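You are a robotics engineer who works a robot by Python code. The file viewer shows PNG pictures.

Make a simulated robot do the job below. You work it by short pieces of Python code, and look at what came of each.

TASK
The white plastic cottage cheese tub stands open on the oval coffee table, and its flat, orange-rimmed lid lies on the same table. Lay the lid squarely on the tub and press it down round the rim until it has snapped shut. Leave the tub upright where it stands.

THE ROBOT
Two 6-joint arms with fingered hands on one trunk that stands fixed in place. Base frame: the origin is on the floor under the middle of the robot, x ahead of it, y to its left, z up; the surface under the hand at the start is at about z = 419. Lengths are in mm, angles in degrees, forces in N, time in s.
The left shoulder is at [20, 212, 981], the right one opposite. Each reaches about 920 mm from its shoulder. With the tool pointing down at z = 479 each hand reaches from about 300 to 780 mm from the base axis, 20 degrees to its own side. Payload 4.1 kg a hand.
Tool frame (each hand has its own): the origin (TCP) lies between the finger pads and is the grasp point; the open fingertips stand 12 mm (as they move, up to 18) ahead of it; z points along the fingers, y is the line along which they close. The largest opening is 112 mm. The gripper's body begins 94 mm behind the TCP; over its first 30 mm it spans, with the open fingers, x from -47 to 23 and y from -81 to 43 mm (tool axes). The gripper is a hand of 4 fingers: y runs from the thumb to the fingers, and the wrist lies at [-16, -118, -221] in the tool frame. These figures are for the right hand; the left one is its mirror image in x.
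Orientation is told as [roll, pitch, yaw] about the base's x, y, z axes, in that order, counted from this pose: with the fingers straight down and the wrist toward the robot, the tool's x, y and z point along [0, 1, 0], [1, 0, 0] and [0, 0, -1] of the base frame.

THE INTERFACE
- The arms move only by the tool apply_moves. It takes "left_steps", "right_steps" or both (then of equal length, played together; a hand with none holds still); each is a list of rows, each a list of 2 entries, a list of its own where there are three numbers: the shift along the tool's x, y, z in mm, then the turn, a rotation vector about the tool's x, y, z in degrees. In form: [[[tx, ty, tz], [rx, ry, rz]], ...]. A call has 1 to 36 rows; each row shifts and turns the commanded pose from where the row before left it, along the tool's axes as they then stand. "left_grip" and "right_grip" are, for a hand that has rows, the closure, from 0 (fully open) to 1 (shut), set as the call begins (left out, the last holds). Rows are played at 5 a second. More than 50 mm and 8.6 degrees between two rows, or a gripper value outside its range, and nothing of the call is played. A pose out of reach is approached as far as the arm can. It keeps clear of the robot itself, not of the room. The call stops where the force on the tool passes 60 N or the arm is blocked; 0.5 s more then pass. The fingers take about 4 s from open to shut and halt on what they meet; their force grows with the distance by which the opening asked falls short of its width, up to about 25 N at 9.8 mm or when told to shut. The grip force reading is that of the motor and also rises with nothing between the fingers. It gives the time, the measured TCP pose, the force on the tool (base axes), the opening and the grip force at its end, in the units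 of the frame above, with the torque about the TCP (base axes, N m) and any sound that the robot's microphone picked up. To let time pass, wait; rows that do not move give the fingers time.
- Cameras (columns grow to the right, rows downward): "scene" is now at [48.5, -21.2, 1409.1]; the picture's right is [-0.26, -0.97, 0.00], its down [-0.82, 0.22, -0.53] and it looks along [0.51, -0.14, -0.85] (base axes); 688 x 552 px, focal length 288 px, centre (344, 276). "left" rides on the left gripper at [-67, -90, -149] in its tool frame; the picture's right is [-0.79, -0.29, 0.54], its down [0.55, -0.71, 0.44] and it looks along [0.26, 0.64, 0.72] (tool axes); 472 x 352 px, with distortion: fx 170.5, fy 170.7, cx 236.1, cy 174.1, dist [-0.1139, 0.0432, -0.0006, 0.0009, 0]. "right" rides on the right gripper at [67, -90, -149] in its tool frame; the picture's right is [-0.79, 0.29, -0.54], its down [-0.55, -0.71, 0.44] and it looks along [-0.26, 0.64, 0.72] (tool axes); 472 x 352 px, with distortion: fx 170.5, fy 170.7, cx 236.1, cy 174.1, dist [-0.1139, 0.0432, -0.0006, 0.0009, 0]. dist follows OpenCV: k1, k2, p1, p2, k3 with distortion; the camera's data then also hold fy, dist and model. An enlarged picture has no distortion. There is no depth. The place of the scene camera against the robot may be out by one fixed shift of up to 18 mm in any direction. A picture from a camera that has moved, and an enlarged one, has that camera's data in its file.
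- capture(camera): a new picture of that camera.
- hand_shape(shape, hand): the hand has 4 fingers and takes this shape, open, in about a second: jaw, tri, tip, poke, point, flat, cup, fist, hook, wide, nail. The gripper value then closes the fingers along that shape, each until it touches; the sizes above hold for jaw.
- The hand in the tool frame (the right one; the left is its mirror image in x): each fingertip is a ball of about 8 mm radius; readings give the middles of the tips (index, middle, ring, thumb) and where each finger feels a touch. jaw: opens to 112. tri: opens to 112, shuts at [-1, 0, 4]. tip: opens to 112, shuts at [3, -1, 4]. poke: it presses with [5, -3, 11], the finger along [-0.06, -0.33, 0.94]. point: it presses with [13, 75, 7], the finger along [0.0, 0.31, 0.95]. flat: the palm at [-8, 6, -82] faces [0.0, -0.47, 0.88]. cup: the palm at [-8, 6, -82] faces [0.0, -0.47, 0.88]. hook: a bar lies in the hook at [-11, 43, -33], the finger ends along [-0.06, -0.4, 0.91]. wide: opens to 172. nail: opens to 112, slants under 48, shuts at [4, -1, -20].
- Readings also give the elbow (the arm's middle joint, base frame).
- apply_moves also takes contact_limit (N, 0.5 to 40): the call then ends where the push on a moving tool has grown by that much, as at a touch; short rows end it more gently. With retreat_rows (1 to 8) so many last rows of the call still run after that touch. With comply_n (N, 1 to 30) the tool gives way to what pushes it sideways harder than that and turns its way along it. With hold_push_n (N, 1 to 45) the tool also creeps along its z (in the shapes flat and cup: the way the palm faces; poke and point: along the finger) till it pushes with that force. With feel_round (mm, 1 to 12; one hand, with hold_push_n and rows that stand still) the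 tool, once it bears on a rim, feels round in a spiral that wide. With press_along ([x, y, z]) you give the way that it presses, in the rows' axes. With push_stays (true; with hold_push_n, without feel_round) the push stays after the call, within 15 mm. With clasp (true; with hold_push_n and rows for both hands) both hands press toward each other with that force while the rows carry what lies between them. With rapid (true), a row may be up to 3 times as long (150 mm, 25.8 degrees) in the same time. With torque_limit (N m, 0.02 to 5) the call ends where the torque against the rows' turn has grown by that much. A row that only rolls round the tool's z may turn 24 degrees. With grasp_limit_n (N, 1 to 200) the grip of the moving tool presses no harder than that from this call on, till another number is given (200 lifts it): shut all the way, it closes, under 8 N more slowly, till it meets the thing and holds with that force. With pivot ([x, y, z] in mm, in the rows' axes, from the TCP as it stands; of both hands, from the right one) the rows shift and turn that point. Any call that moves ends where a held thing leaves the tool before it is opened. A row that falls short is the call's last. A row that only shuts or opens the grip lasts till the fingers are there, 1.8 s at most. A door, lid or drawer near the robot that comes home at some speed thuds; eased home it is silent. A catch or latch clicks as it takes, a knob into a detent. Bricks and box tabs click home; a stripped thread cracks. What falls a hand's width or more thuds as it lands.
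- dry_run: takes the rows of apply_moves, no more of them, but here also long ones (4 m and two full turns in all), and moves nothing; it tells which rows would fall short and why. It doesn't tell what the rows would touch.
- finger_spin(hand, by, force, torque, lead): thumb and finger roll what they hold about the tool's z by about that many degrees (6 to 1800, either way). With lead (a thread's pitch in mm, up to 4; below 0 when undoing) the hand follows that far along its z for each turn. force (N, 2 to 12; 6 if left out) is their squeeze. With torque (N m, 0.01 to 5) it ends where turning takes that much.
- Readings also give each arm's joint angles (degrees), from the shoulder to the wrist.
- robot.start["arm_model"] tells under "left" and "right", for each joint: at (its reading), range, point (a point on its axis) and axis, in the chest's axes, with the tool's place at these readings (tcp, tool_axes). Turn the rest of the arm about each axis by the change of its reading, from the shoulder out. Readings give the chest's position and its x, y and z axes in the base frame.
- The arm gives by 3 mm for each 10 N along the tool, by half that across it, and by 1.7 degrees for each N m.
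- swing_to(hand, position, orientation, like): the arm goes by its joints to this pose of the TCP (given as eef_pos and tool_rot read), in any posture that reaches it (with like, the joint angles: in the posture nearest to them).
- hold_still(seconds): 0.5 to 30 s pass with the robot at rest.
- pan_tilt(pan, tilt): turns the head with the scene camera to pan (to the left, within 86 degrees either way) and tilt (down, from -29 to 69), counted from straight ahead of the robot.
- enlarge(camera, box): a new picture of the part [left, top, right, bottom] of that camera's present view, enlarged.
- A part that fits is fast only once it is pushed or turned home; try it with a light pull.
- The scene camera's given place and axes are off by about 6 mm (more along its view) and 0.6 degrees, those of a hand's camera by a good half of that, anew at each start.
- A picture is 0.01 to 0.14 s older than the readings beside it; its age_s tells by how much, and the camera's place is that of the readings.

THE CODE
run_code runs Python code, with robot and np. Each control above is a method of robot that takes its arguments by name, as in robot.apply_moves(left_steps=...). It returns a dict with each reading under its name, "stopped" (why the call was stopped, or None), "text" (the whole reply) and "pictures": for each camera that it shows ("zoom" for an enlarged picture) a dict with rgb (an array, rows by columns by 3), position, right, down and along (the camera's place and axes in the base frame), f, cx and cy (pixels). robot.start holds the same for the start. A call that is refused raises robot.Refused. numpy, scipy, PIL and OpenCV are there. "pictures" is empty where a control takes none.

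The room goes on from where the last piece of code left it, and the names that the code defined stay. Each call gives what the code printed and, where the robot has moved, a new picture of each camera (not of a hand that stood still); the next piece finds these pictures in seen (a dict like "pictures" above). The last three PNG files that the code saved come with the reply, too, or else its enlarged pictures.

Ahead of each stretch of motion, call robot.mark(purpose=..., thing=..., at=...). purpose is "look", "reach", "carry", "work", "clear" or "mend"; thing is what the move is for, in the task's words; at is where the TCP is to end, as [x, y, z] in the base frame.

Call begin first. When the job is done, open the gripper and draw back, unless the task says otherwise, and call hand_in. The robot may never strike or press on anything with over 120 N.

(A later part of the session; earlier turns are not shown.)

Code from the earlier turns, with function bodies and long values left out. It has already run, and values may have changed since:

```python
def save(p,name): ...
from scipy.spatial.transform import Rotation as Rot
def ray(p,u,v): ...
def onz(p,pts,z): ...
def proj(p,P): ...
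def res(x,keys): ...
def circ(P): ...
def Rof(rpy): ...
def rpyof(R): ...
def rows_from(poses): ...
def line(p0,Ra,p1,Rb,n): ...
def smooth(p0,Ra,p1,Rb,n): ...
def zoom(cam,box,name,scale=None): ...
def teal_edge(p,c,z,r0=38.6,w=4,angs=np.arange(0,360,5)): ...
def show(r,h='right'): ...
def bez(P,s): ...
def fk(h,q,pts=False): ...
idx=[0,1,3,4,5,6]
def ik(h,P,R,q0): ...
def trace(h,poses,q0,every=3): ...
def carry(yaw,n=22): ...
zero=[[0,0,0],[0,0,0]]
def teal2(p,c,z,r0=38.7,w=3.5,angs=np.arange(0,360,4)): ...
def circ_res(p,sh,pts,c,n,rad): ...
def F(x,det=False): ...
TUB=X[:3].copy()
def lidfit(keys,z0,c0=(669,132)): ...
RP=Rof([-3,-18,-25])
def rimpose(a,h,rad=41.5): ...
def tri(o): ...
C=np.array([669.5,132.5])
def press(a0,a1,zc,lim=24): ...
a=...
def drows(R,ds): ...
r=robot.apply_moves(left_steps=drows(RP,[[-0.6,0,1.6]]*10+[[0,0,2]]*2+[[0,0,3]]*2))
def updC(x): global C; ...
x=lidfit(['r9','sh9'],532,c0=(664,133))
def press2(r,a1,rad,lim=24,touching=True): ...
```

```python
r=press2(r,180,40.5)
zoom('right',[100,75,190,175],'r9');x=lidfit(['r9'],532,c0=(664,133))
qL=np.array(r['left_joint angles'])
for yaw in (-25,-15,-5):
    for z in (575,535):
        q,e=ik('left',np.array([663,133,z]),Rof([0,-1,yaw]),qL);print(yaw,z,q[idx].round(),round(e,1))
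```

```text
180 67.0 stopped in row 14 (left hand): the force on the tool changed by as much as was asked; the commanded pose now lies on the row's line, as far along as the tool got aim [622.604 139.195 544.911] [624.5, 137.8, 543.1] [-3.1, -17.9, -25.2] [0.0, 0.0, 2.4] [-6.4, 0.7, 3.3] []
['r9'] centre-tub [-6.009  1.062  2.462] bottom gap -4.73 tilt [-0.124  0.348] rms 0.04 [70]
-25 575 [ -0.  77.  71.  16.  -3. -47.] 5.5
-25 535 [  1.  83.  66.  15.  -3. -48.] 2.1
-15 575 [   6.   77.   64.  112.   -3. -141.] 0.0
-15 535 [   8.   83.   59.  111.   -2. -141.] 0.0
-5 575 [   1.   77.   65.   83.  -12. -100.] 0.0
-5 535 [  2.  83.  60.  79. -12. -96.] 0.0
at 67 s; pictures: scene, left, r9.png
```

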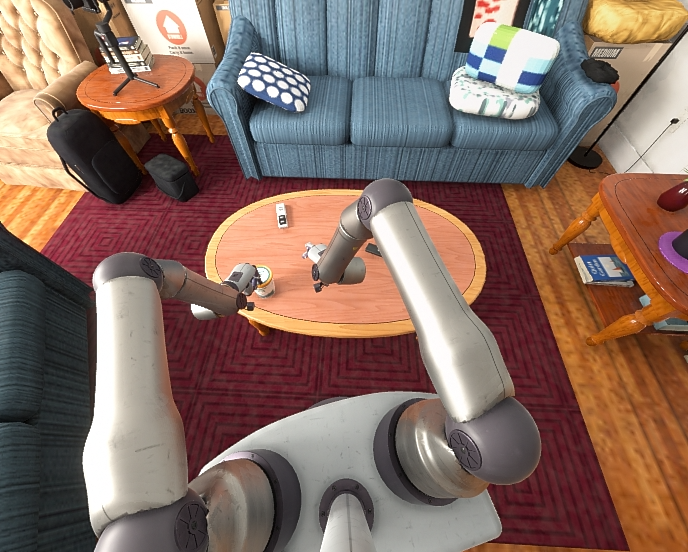

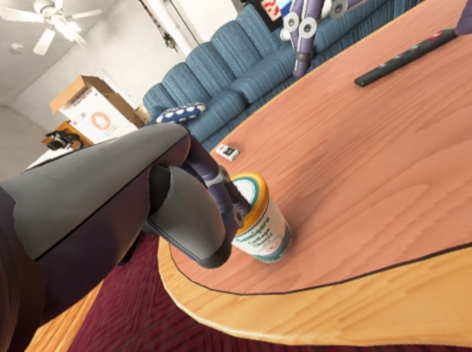

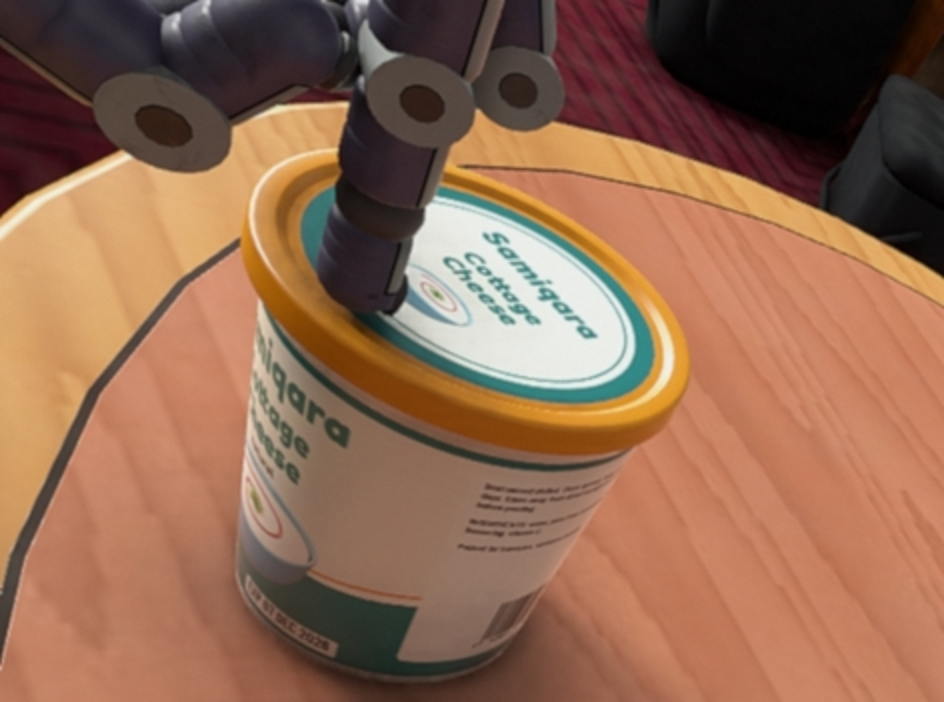

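```python
updC(x);print(C)
p0=np.array(r['left_eef_pos']);Ra=Rof(r['left_tool_rot'])
RC=Rof([0,-2,-45]);tgt=np.array([C[0],C[1],574.]);n=10
rv=Rot.from_matrix(Ra.T@RC).as_rotvec();ps=[]
for t in np.linspace(0,1,n+1):
    s=0.5-0.5*np.cos(np.pi*t);ps.append((bez([p0,p0+[0,0,32],tgt],s),Ra@Rot.from_rotvec(rv*s).as_matrix()))
ex=[(tgt-[0,0,d],RC) for d in (20,42)]
Q=trace('left',ps+ex,qL,every=2)
d=robot.dry_run(left_steps=rows_from(ps+ex));print(d['text'])
if d['text'].startswith('every row') and np.abs(Q[:,5]).min()>12:
    robot.mark(purpose='reach',thing='orange-rimmed lid',at=[round(C[0]),round(C[1]),533])
    r=robot.apply_moves(left_steps=rows_from(ps));show(r,'left')
    r=robot.hand_shape(shape='tri',hand='left');show(r,'left')
    zoom('right',[85,50,205,175],'r10')
```

```text
[662.821 133.392]
   0 [624. 138. 543.] [ -3. -18. -25.] [  7.  79.  94. -23. -42. -17.] 0.0
   2 [625. 138. 549.] [ -3. -16. -27.] [  7.  78.  94. -24. -39. -17.] 0.0
   4 [629. 137. 561.] [ -1. -13. -32.] [  6.  76.  93. -28. -31. -16.] 0.0
   6 [641. 136. 571.] [ -0.  -8. -38.] [  5.  75.  88. -40. -20.  -8.] 0.0
   8 [656. 134. 574.] [ -0.  -4. -43.] [  6.  76.  83. -62. -14.  10.] 0.0
   10 [663. 133. 574.] [  0.  -2. -45.] [  7.  77.  80. -79. -12.  24.] 0.0
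   12 [663. 133. 532.] [ -0.  -2. -45.] [  9.  83.  74. -80. -13.  23.] 0.0
every row is in reach
left fingertips at the last pose, as now bent (base frame): [[656.0, 131.0, 529.0], [657.0, 155.0, 566.0], [664.0, 170.0, 576.0], [652.0, 134.0, 577.0]]
t 71.6 stopped None
   left_eef_pos: [660.9, 135.9, 574.0]
   left_tool_rot: [0.4, -1.6, -45.0]
   left_force: [-0.3, -0.2, 0.0]
   left_moment: [0.03, 0.0, 0.03]
   left_opening: 0.0
   left_finger_force: 0.0
   left_shape: poke
   left_fingertips: [[-5.9, -0.4, 2.8], [11.3, -16.1, -35.3], [26.8, -20.4, -44.5], [-7.1, -4.3, -45.5]]
   left_joint angles: [7.3, 76.8, 0.0, 80.1, -77.4, -11.8, 22.5]
   left_elbow: [386.9, 274.5, 1010.5]
   left joints allow a turn about the tool's z of: [0.0, 0.0]
t 72.6 stopped None
   left_eef_pos: [660.9, 135.5, 573.9]
   left_tool_rot: [0.4, -1.8, -45.1]
   left_force: [1.2, 0.1, 0.1]
   left_moment: [0.01, 0.01, 0.0]
   left_opening: 102.1
   left_finger_force: 0.1
   left_shape: tri
   left_fingertips: [[-12.3, 61.2, 5.7], [11.1, 54.1, 4.8], [26.8, -20.4, -44.5], [-1.1, -61.5, 3.3]]
   left_joint angles: [7.3, 76.8, 0.0, 80.2, -77.2, -12.0, 22.3]
   left_elbow: [386.9, 274.5, 1010.5]
at 73 s; pictures: scene, left, r10.png
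```

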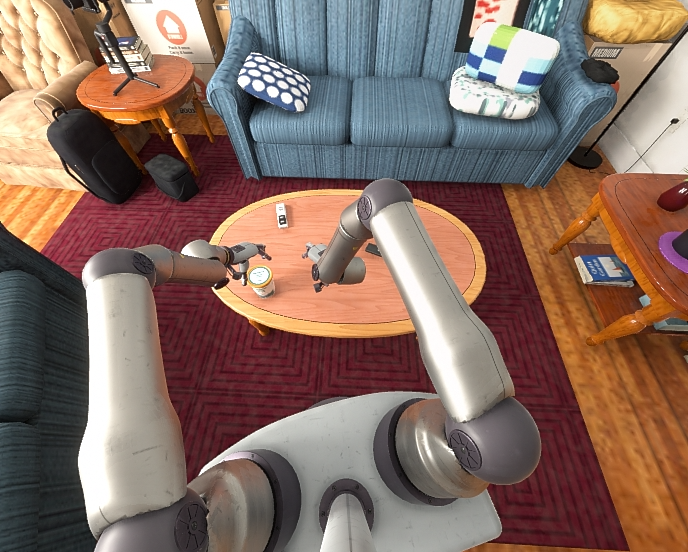

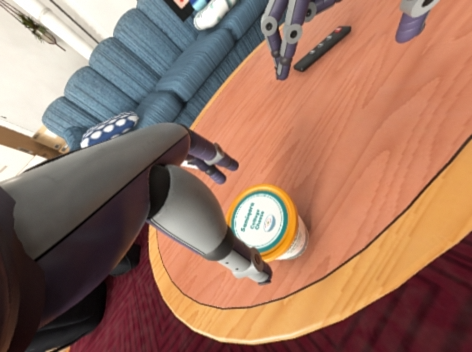

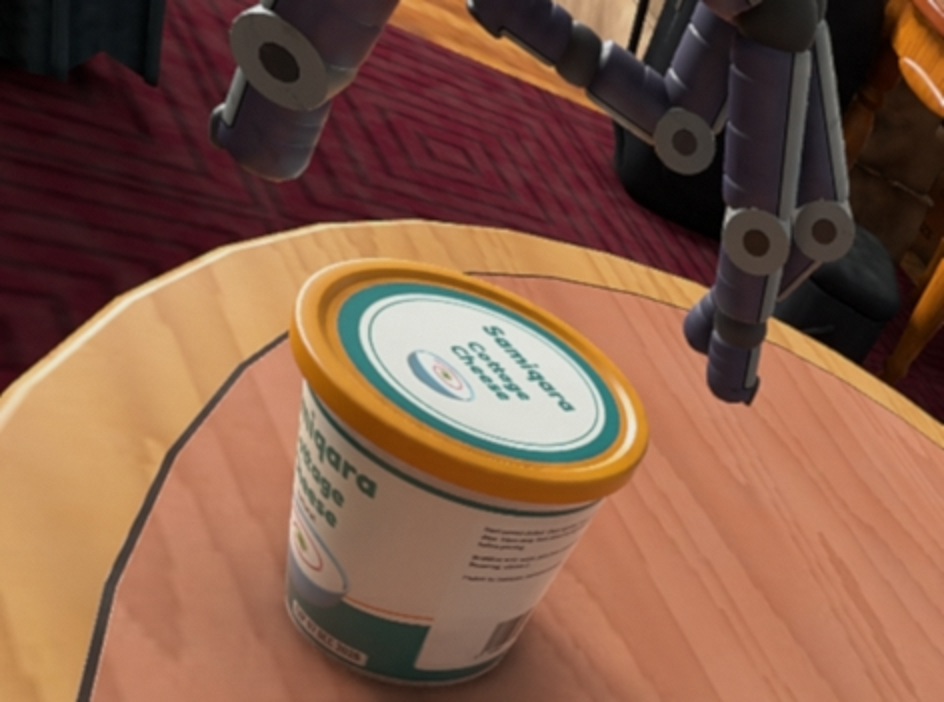

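```python
p0=np.array(r['left_eef_pos']);Ra=Rof(r['left_tool_rot']);RC=Rof([0,-1.2,-45])
ps=smooth(p0,Ra,np.array([662.8,133.4,532.]),RC,7)
r=robot.apply_moves(left_steps=rows_from(ps),left_grip=0,contact_limit=3);show(r,'left')
zoom('right',[90,75,200,175],'r11');zoom('scene',[230,250,295,302],'sh11');zoom('left',[165,140,325,295],'l11');
```

```text
t 77.0 stopped None
   left_eef_pos: [662.6, 131.6, 531.5]
   left_tool_rot: [0.0, -1.3, -45.0]
   left_force: [0.4, 0.3, -0.7]
   left_moment: [0.01, -0.03, 0.0]
   left_opening: 106.2
   left_finger_force: 0.1
   left_shape: tri
   left_fingertips: [[-12.0, 63.0, 4.0], [10.7, 64.6, 4.8], [26.8, -20.4, -44.5], [-0.4, -63.8, 1.5]]
   left_joint angles: [8.9, 83.1, 0.0, 73.6, -82.8, -12.2, 26.6]
   left_elbow: [389.7, 271.5, 967.7]
   left joints allow a turn about the tool's z of: [0.0, 0.0]
at 78 s; pictures: scene, left, r11.png, sh11.png, l11.png
```

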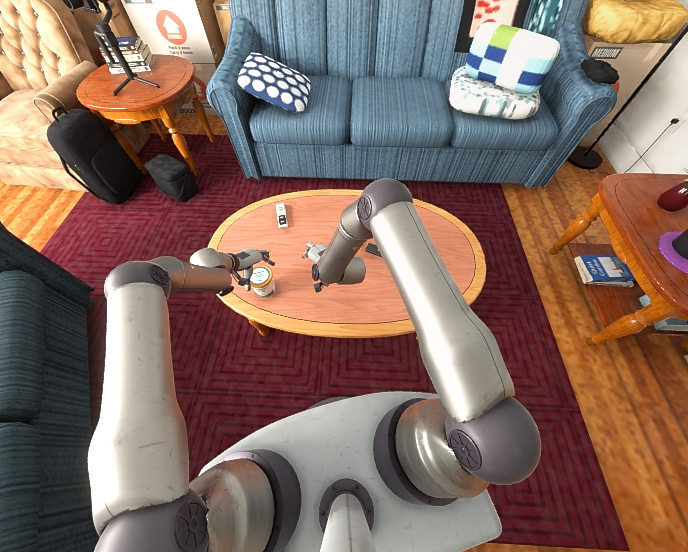

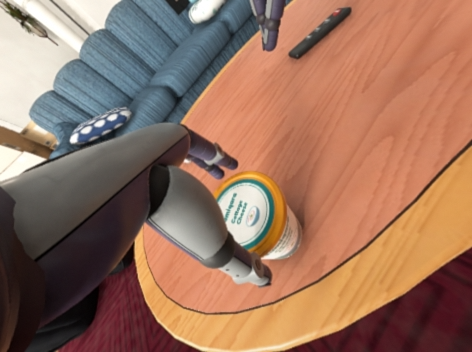

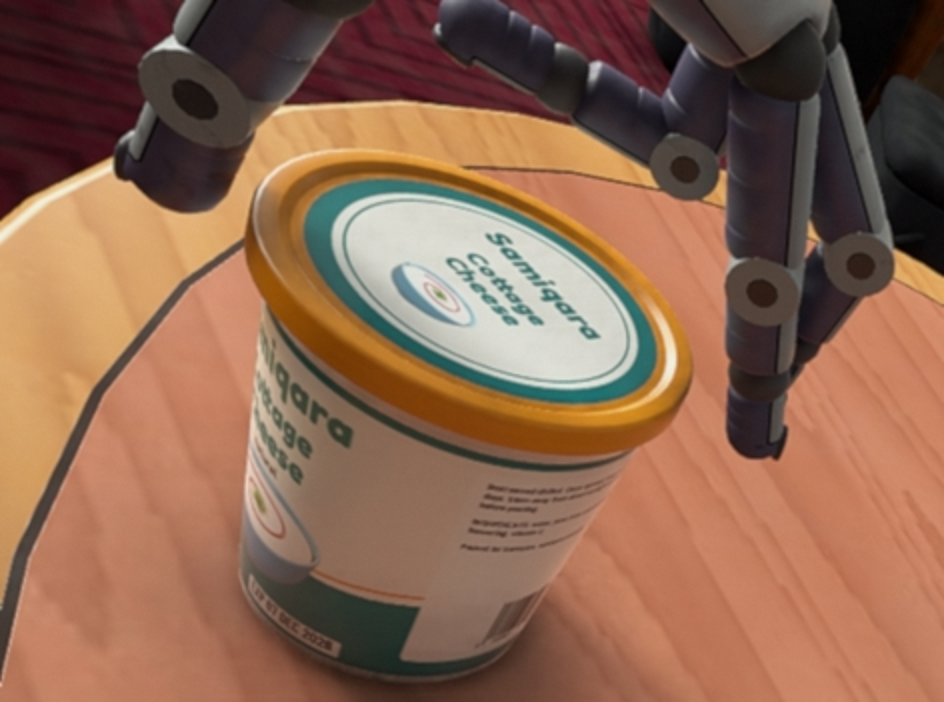

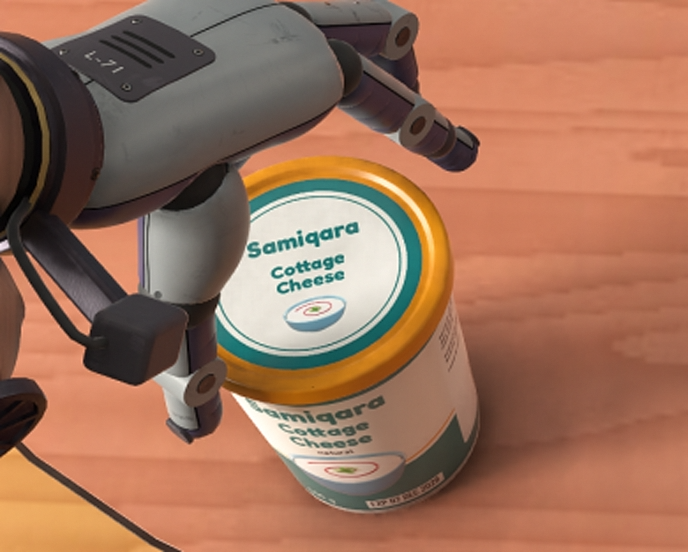

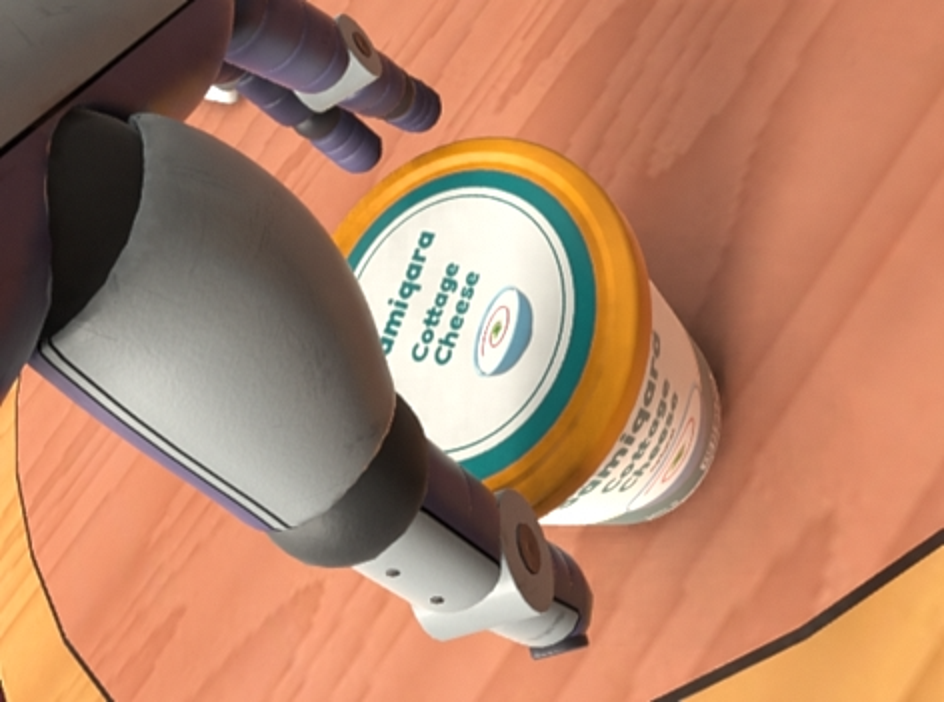

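```python
xb=lidfit(['r11','sh11'],532,c0=(664,133))
robot.mark(purpose='work',thing='orange-rimmed lid',at=[663,133,537])
r=robot.apply_moves(left_steps=[zero]*6,left_grip=1,grasp_limit_n=8);show(r,'left')
if 85<r['left_opening']<102:
    r=robot.apply_moves(left_steps=drows(RC,[[0,0,1.7]]*3)+[zero]*4);show(r,'left')
zoom('right',[90,75,200,175],'r12');zoom('scene',[230,250,295,302],'sh12');xa=lidfit(['r12','sh12'],536,c0=(664,133))
```

```text
['r11', 'sh11'] centre-tub [-6.181  1.053  2.615] bottom gap -4.58 tilt [-0.049  0.338] rms 0.04 [90, 66]
t 80.3 stopped None
   left_eef_pos: [664.2, 130.5, 531.7]
   left_tool_rot: [0.0, -1.3, -45.0]
   left_force: [1.6, -0.4, 0.3]
   left_mean force: [0.53, -0.31, 0.08]
   left_moment: [-0.02, 0.02, -0.03]
   left_opening: 93.1
   left_finger_force: 7.8
   left_shape: tri
   left_fingertips: [[-10.8, 52.2, 4.1], [10.9, 52.1, 3.9], [26.8, -24.2, -61.9], [0.4, -56.8, 4.2]]
   left_touch: [[-9.9, 45.9, 2.0], [9.0, 46.2, 4.1], -, [-1.6, -49.8, -0.8]]
   left_joint angles: [8.9, 83.2, 0.0, 73.4, -82.9, -12.2, 26.8]
   left_elbow: [389.7, 271.5, 967.7]
   left joints allow a turn about the tool's z of: [0.0, 0.0]
t 82.5 stopped None
   left_eef_pos: [663.9, 131.9, 535.5]
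   left_tool_rot: [0.0, -1.2, -45.0]
   left_force: [-0.8, -0.1, -4.6]
   left_mean force: [-0.24, 0.08, -5.0]
   left_moment: [0.02, 0.02, 0.01]
   left_opening: 95.3
   left_finger_force: 8.5
   left_shape: tri
   left_fingertips: [[-11.2, 50.8, 4.4], [10.8, 51.0, 4.4], [28.3, -24.2, -63.1], [0.4, -56.8, 4.2]]
   left_touch: [[-9.7, 46.1, 4.5], [9.4, 44.8, 4.4], -, [-0.1, -50.7, 2.0]]
   left_joint angles: [8.7, 82.6, 0.0, 74.1, -82.5, -12.1, 26.6]
   left_elbow: [388.5, 266.3, 973.0]
   left joints allow a turn about the tool's z of: [0.0, 0.0]
['r12', 'sh12'] centre-tub [-5.343 -0.684  3.565] bottom gap -3.63 tilt [-1.028  1.399] rms 0.07 [87, 63]
at 83 s; pictures: scene, left, r12.png, sh12.png
```

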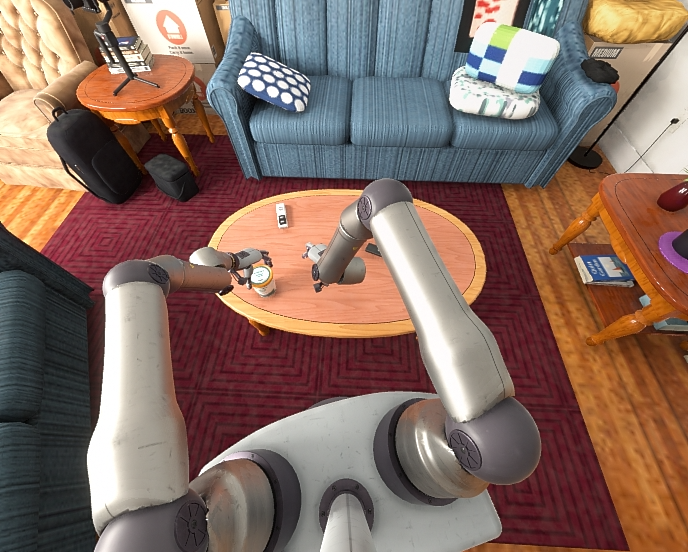

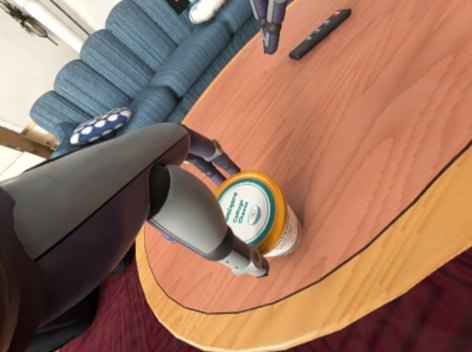

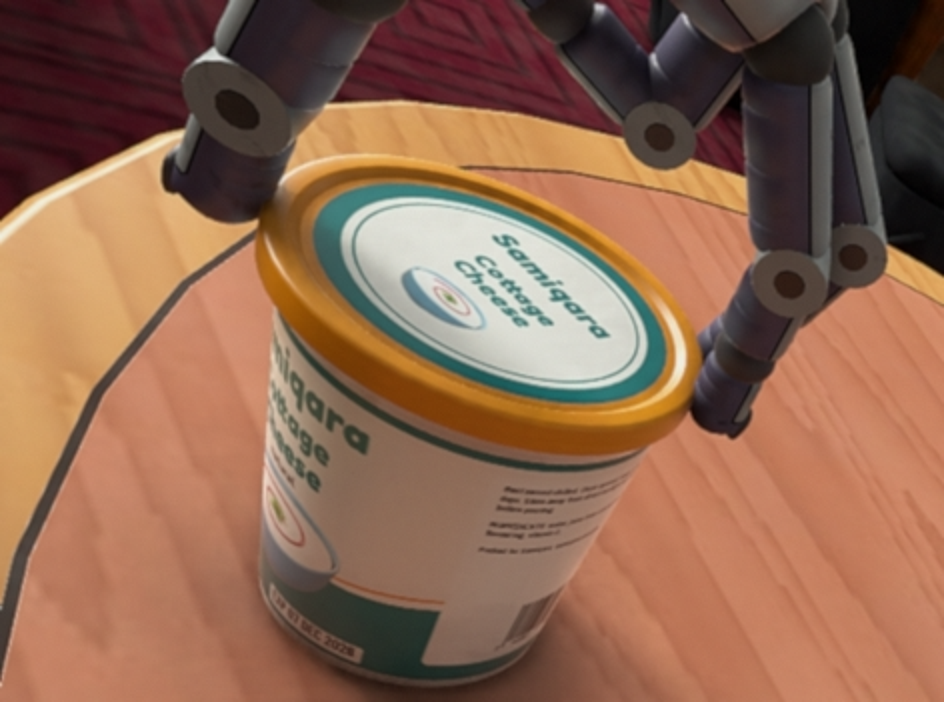

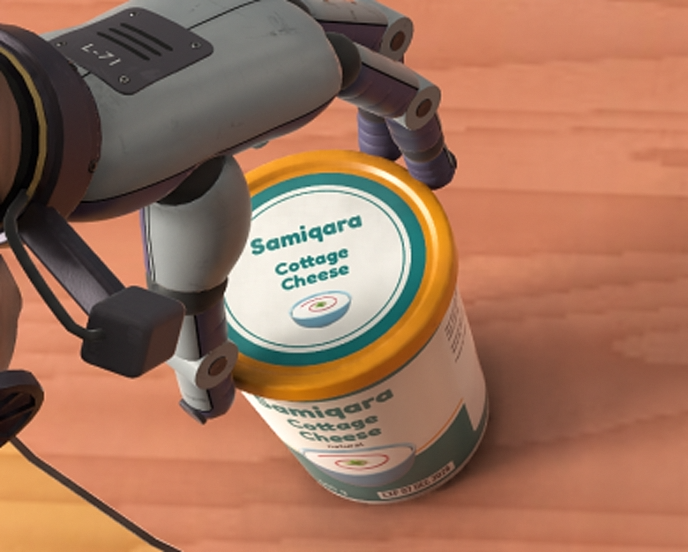

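```python
r=robot.apply_moves(left_steps=drows(RC,[[0,0,-1.7]]*2+[[0,0,-1.0]]));show(r,'left')
p0=np.array(r['left_eef_pos']);Ra=Rof(r['left_tool_rot']);qL=np.array(r['left_joint angles'])
tgt=np.array([590,235,645.]);Rb=Rof([0,-8,-32]);n=11
rv=Rot.from_matrix(Ra.T@Rb).as_rotvec();ps=[(p0,Ra)]*2
for t in np.linspace(0,1,n+1):
    s=0.5-0.5*np.cos(np.pi*t);P=bez([p0,p0+[0,0,60],p0+[-10,14,95],tgt],s);f=(P[1]-p0[1])/(tgt[1]-p0[1]);ps.append((P,Ra@Rot.from_rotvec(rv*f).as_matrix()))
Q=trace('left',ps,qL,every=3)
d=robot.dry_run(left_steps=rows_from(ps));print(d['text'])
if d['text'].startswith('every row'):
    robot.mark(purpose='clear',thing='cottage cheese tub',at=tgt.tolist())
    r=robot.apply_moves(left_steps=rows_from(ps),left_grip=0);show(r,'left')
zoom('right',[90,75,200,175],'r13');zoom('scene',[230,250,295,302],'sh13');xa=lidfit(['r13','sh13'],532,c0=(665,132));zoom('scene',[200,170,480,350],'sall');
```

```text
t 85.8 stopped None
   left_eef_pos: [663.2, 131.5, 532.3]
   left_tool_rot: [0.0, -1.4, -44.9]
   left_force: [0.9, -0.3, 2.5]
   left_moment: [0.04, 0.04, 0.03]
   left_opening: 95.4
   left_finger_force: 7.9
   left_shape: tri
   left_fingertips: [[-10.8, 51.8, 4.9], [10.6, 50.4, 4.2], [28.3, -24.2, -63.1], [0.4, -56.8, 4.2]]
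   left_touch: [[-10.1, 46.8, 3.1], [9.7, 46.4, 3.6], -, [-0.8, -50.6, 0.1]]
   left_joint angles: [8.7, 82.9, 0.0, 73.8, -82.2, -12.1, 26.2]
   left_elbow: [389.2, 270.2, 968.2]
   left joints allow a turn about the tool's z of: [0.0, 0.0]
   0 [663. 132. 532.] [ -0.  -1. -45.] [  9.  83.  74. -81. -12.  25.] 0.0
   3 [663. 132. 536.] [  0.  -1. -45.] [  9.  82.  75. -81. -12.  25.] 0.0
   6 [660. 137. 579.] [  0.  -2. -44.] [  7.  76.  82. -74. -12.  20.] 0.0
   9 [633. 174. 625.] [  0.  -4. -40.] [  7.  65.  95. -49. -15.  -1.] 0.0
   12 [594. 230. 644.] [  0.  -8. -33.] [ 12.  58. 107. -36. -24. -14.] 0.0
   13 [590. 235. 645.] [  0.  -8. -32.] [ 13.  58. 108. -35. -25. -15.] 0.0
every row is in reach
left fingertips at the last pose, as now bent (base frame): [[629.0, 199.0, 648.0], [640.0, 218.0, 648.0], [578.0, 277.0, 705.0], [543.0, 266.0, 634.0]]
t 90.4 stopped None
   left_eef_pos: [589.0, 235.5, 647.6]
   left_tool_rot: [-0.1, -7.8, -31.8]
   left_force: [0.2, 0.3, 0.3]
   left_moment: [-0.01, 0.0, -0.01]
   left_opening: 110.4
   left_finger_force: 0.1
   left_shape: tri
   left_fingertips: [[-12.0, 63.1, 3.6], [11.3, 63.7, 5.7], [26.8, -20.6, -46.4], [-0.3, -63.8, 2.1]]
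   left_joint angles: [12.6, 57.5, 0.0, 107.5, -34.9, -24.2, -14.4]
   left_elbow: [344.6, 337.9, 1114.1]
   left joints allow a turn about the tool's z of: [10.0, -190.0]
['r13', 'sh13'] centre-tub [-5.152 -1.652  2.612] bottom gap -4.58 tilt [0.053 0.305] rms 0.04 [90, 90]
at 91 s; pictures: scene, left, r13.png, sh13.png, sall.png
```

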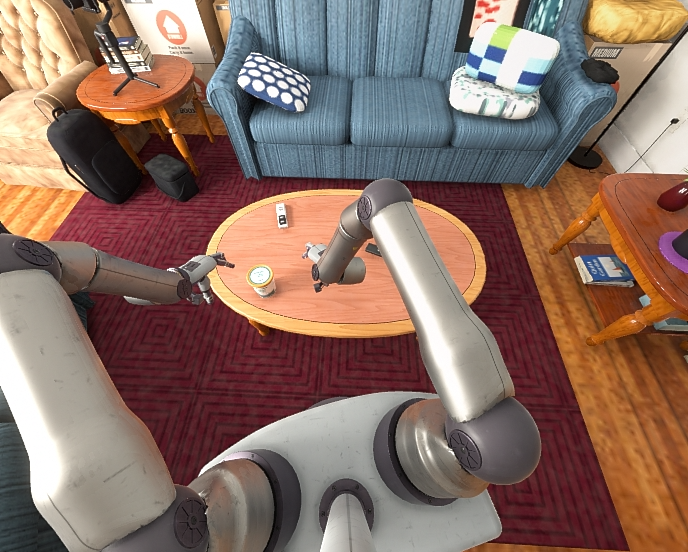

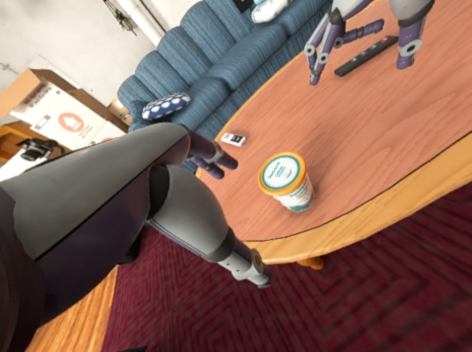

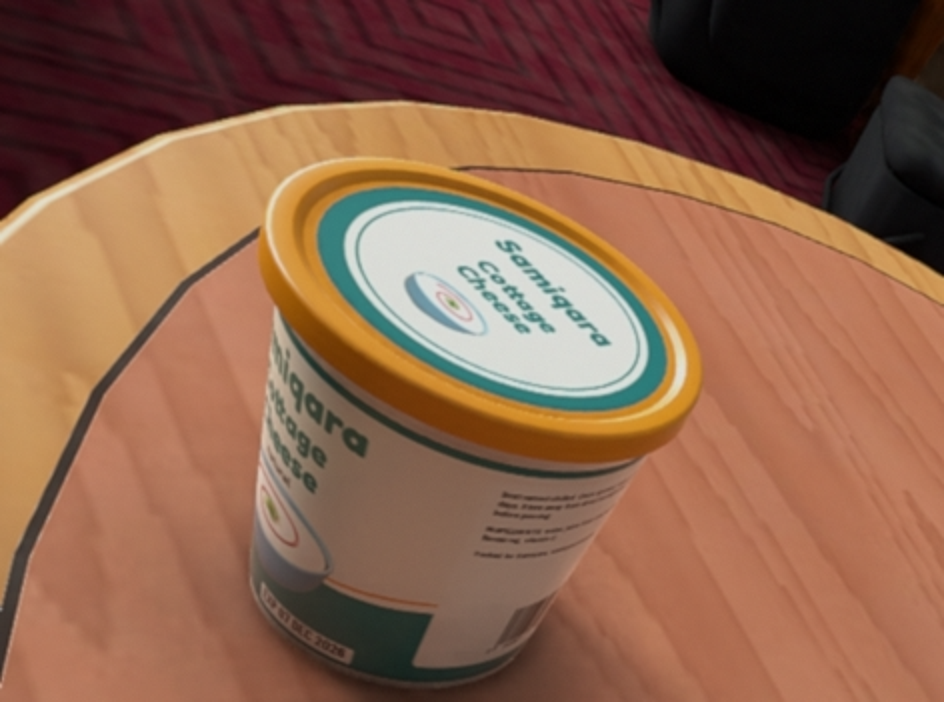

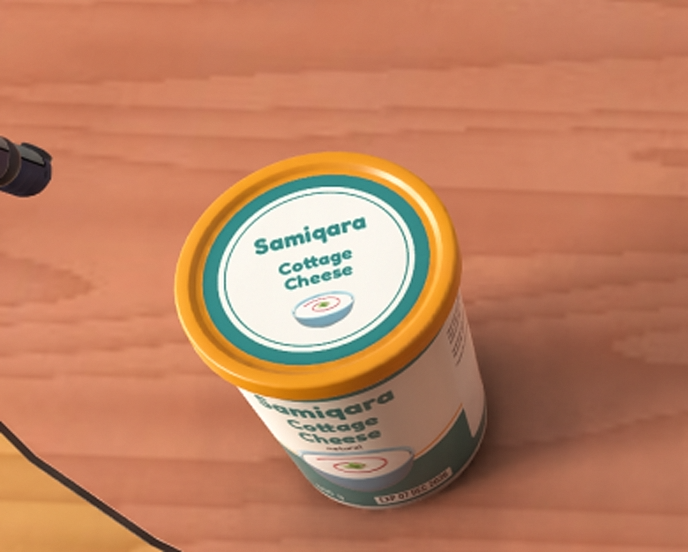

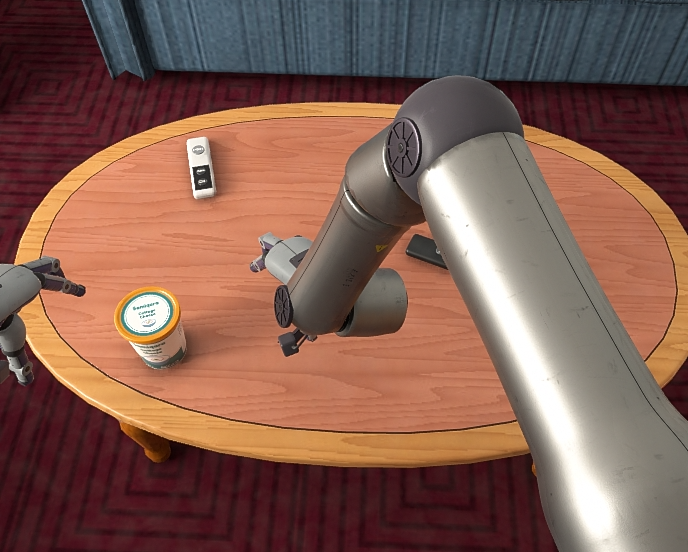

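Request:
hand_in()

```text
Handed in.
```

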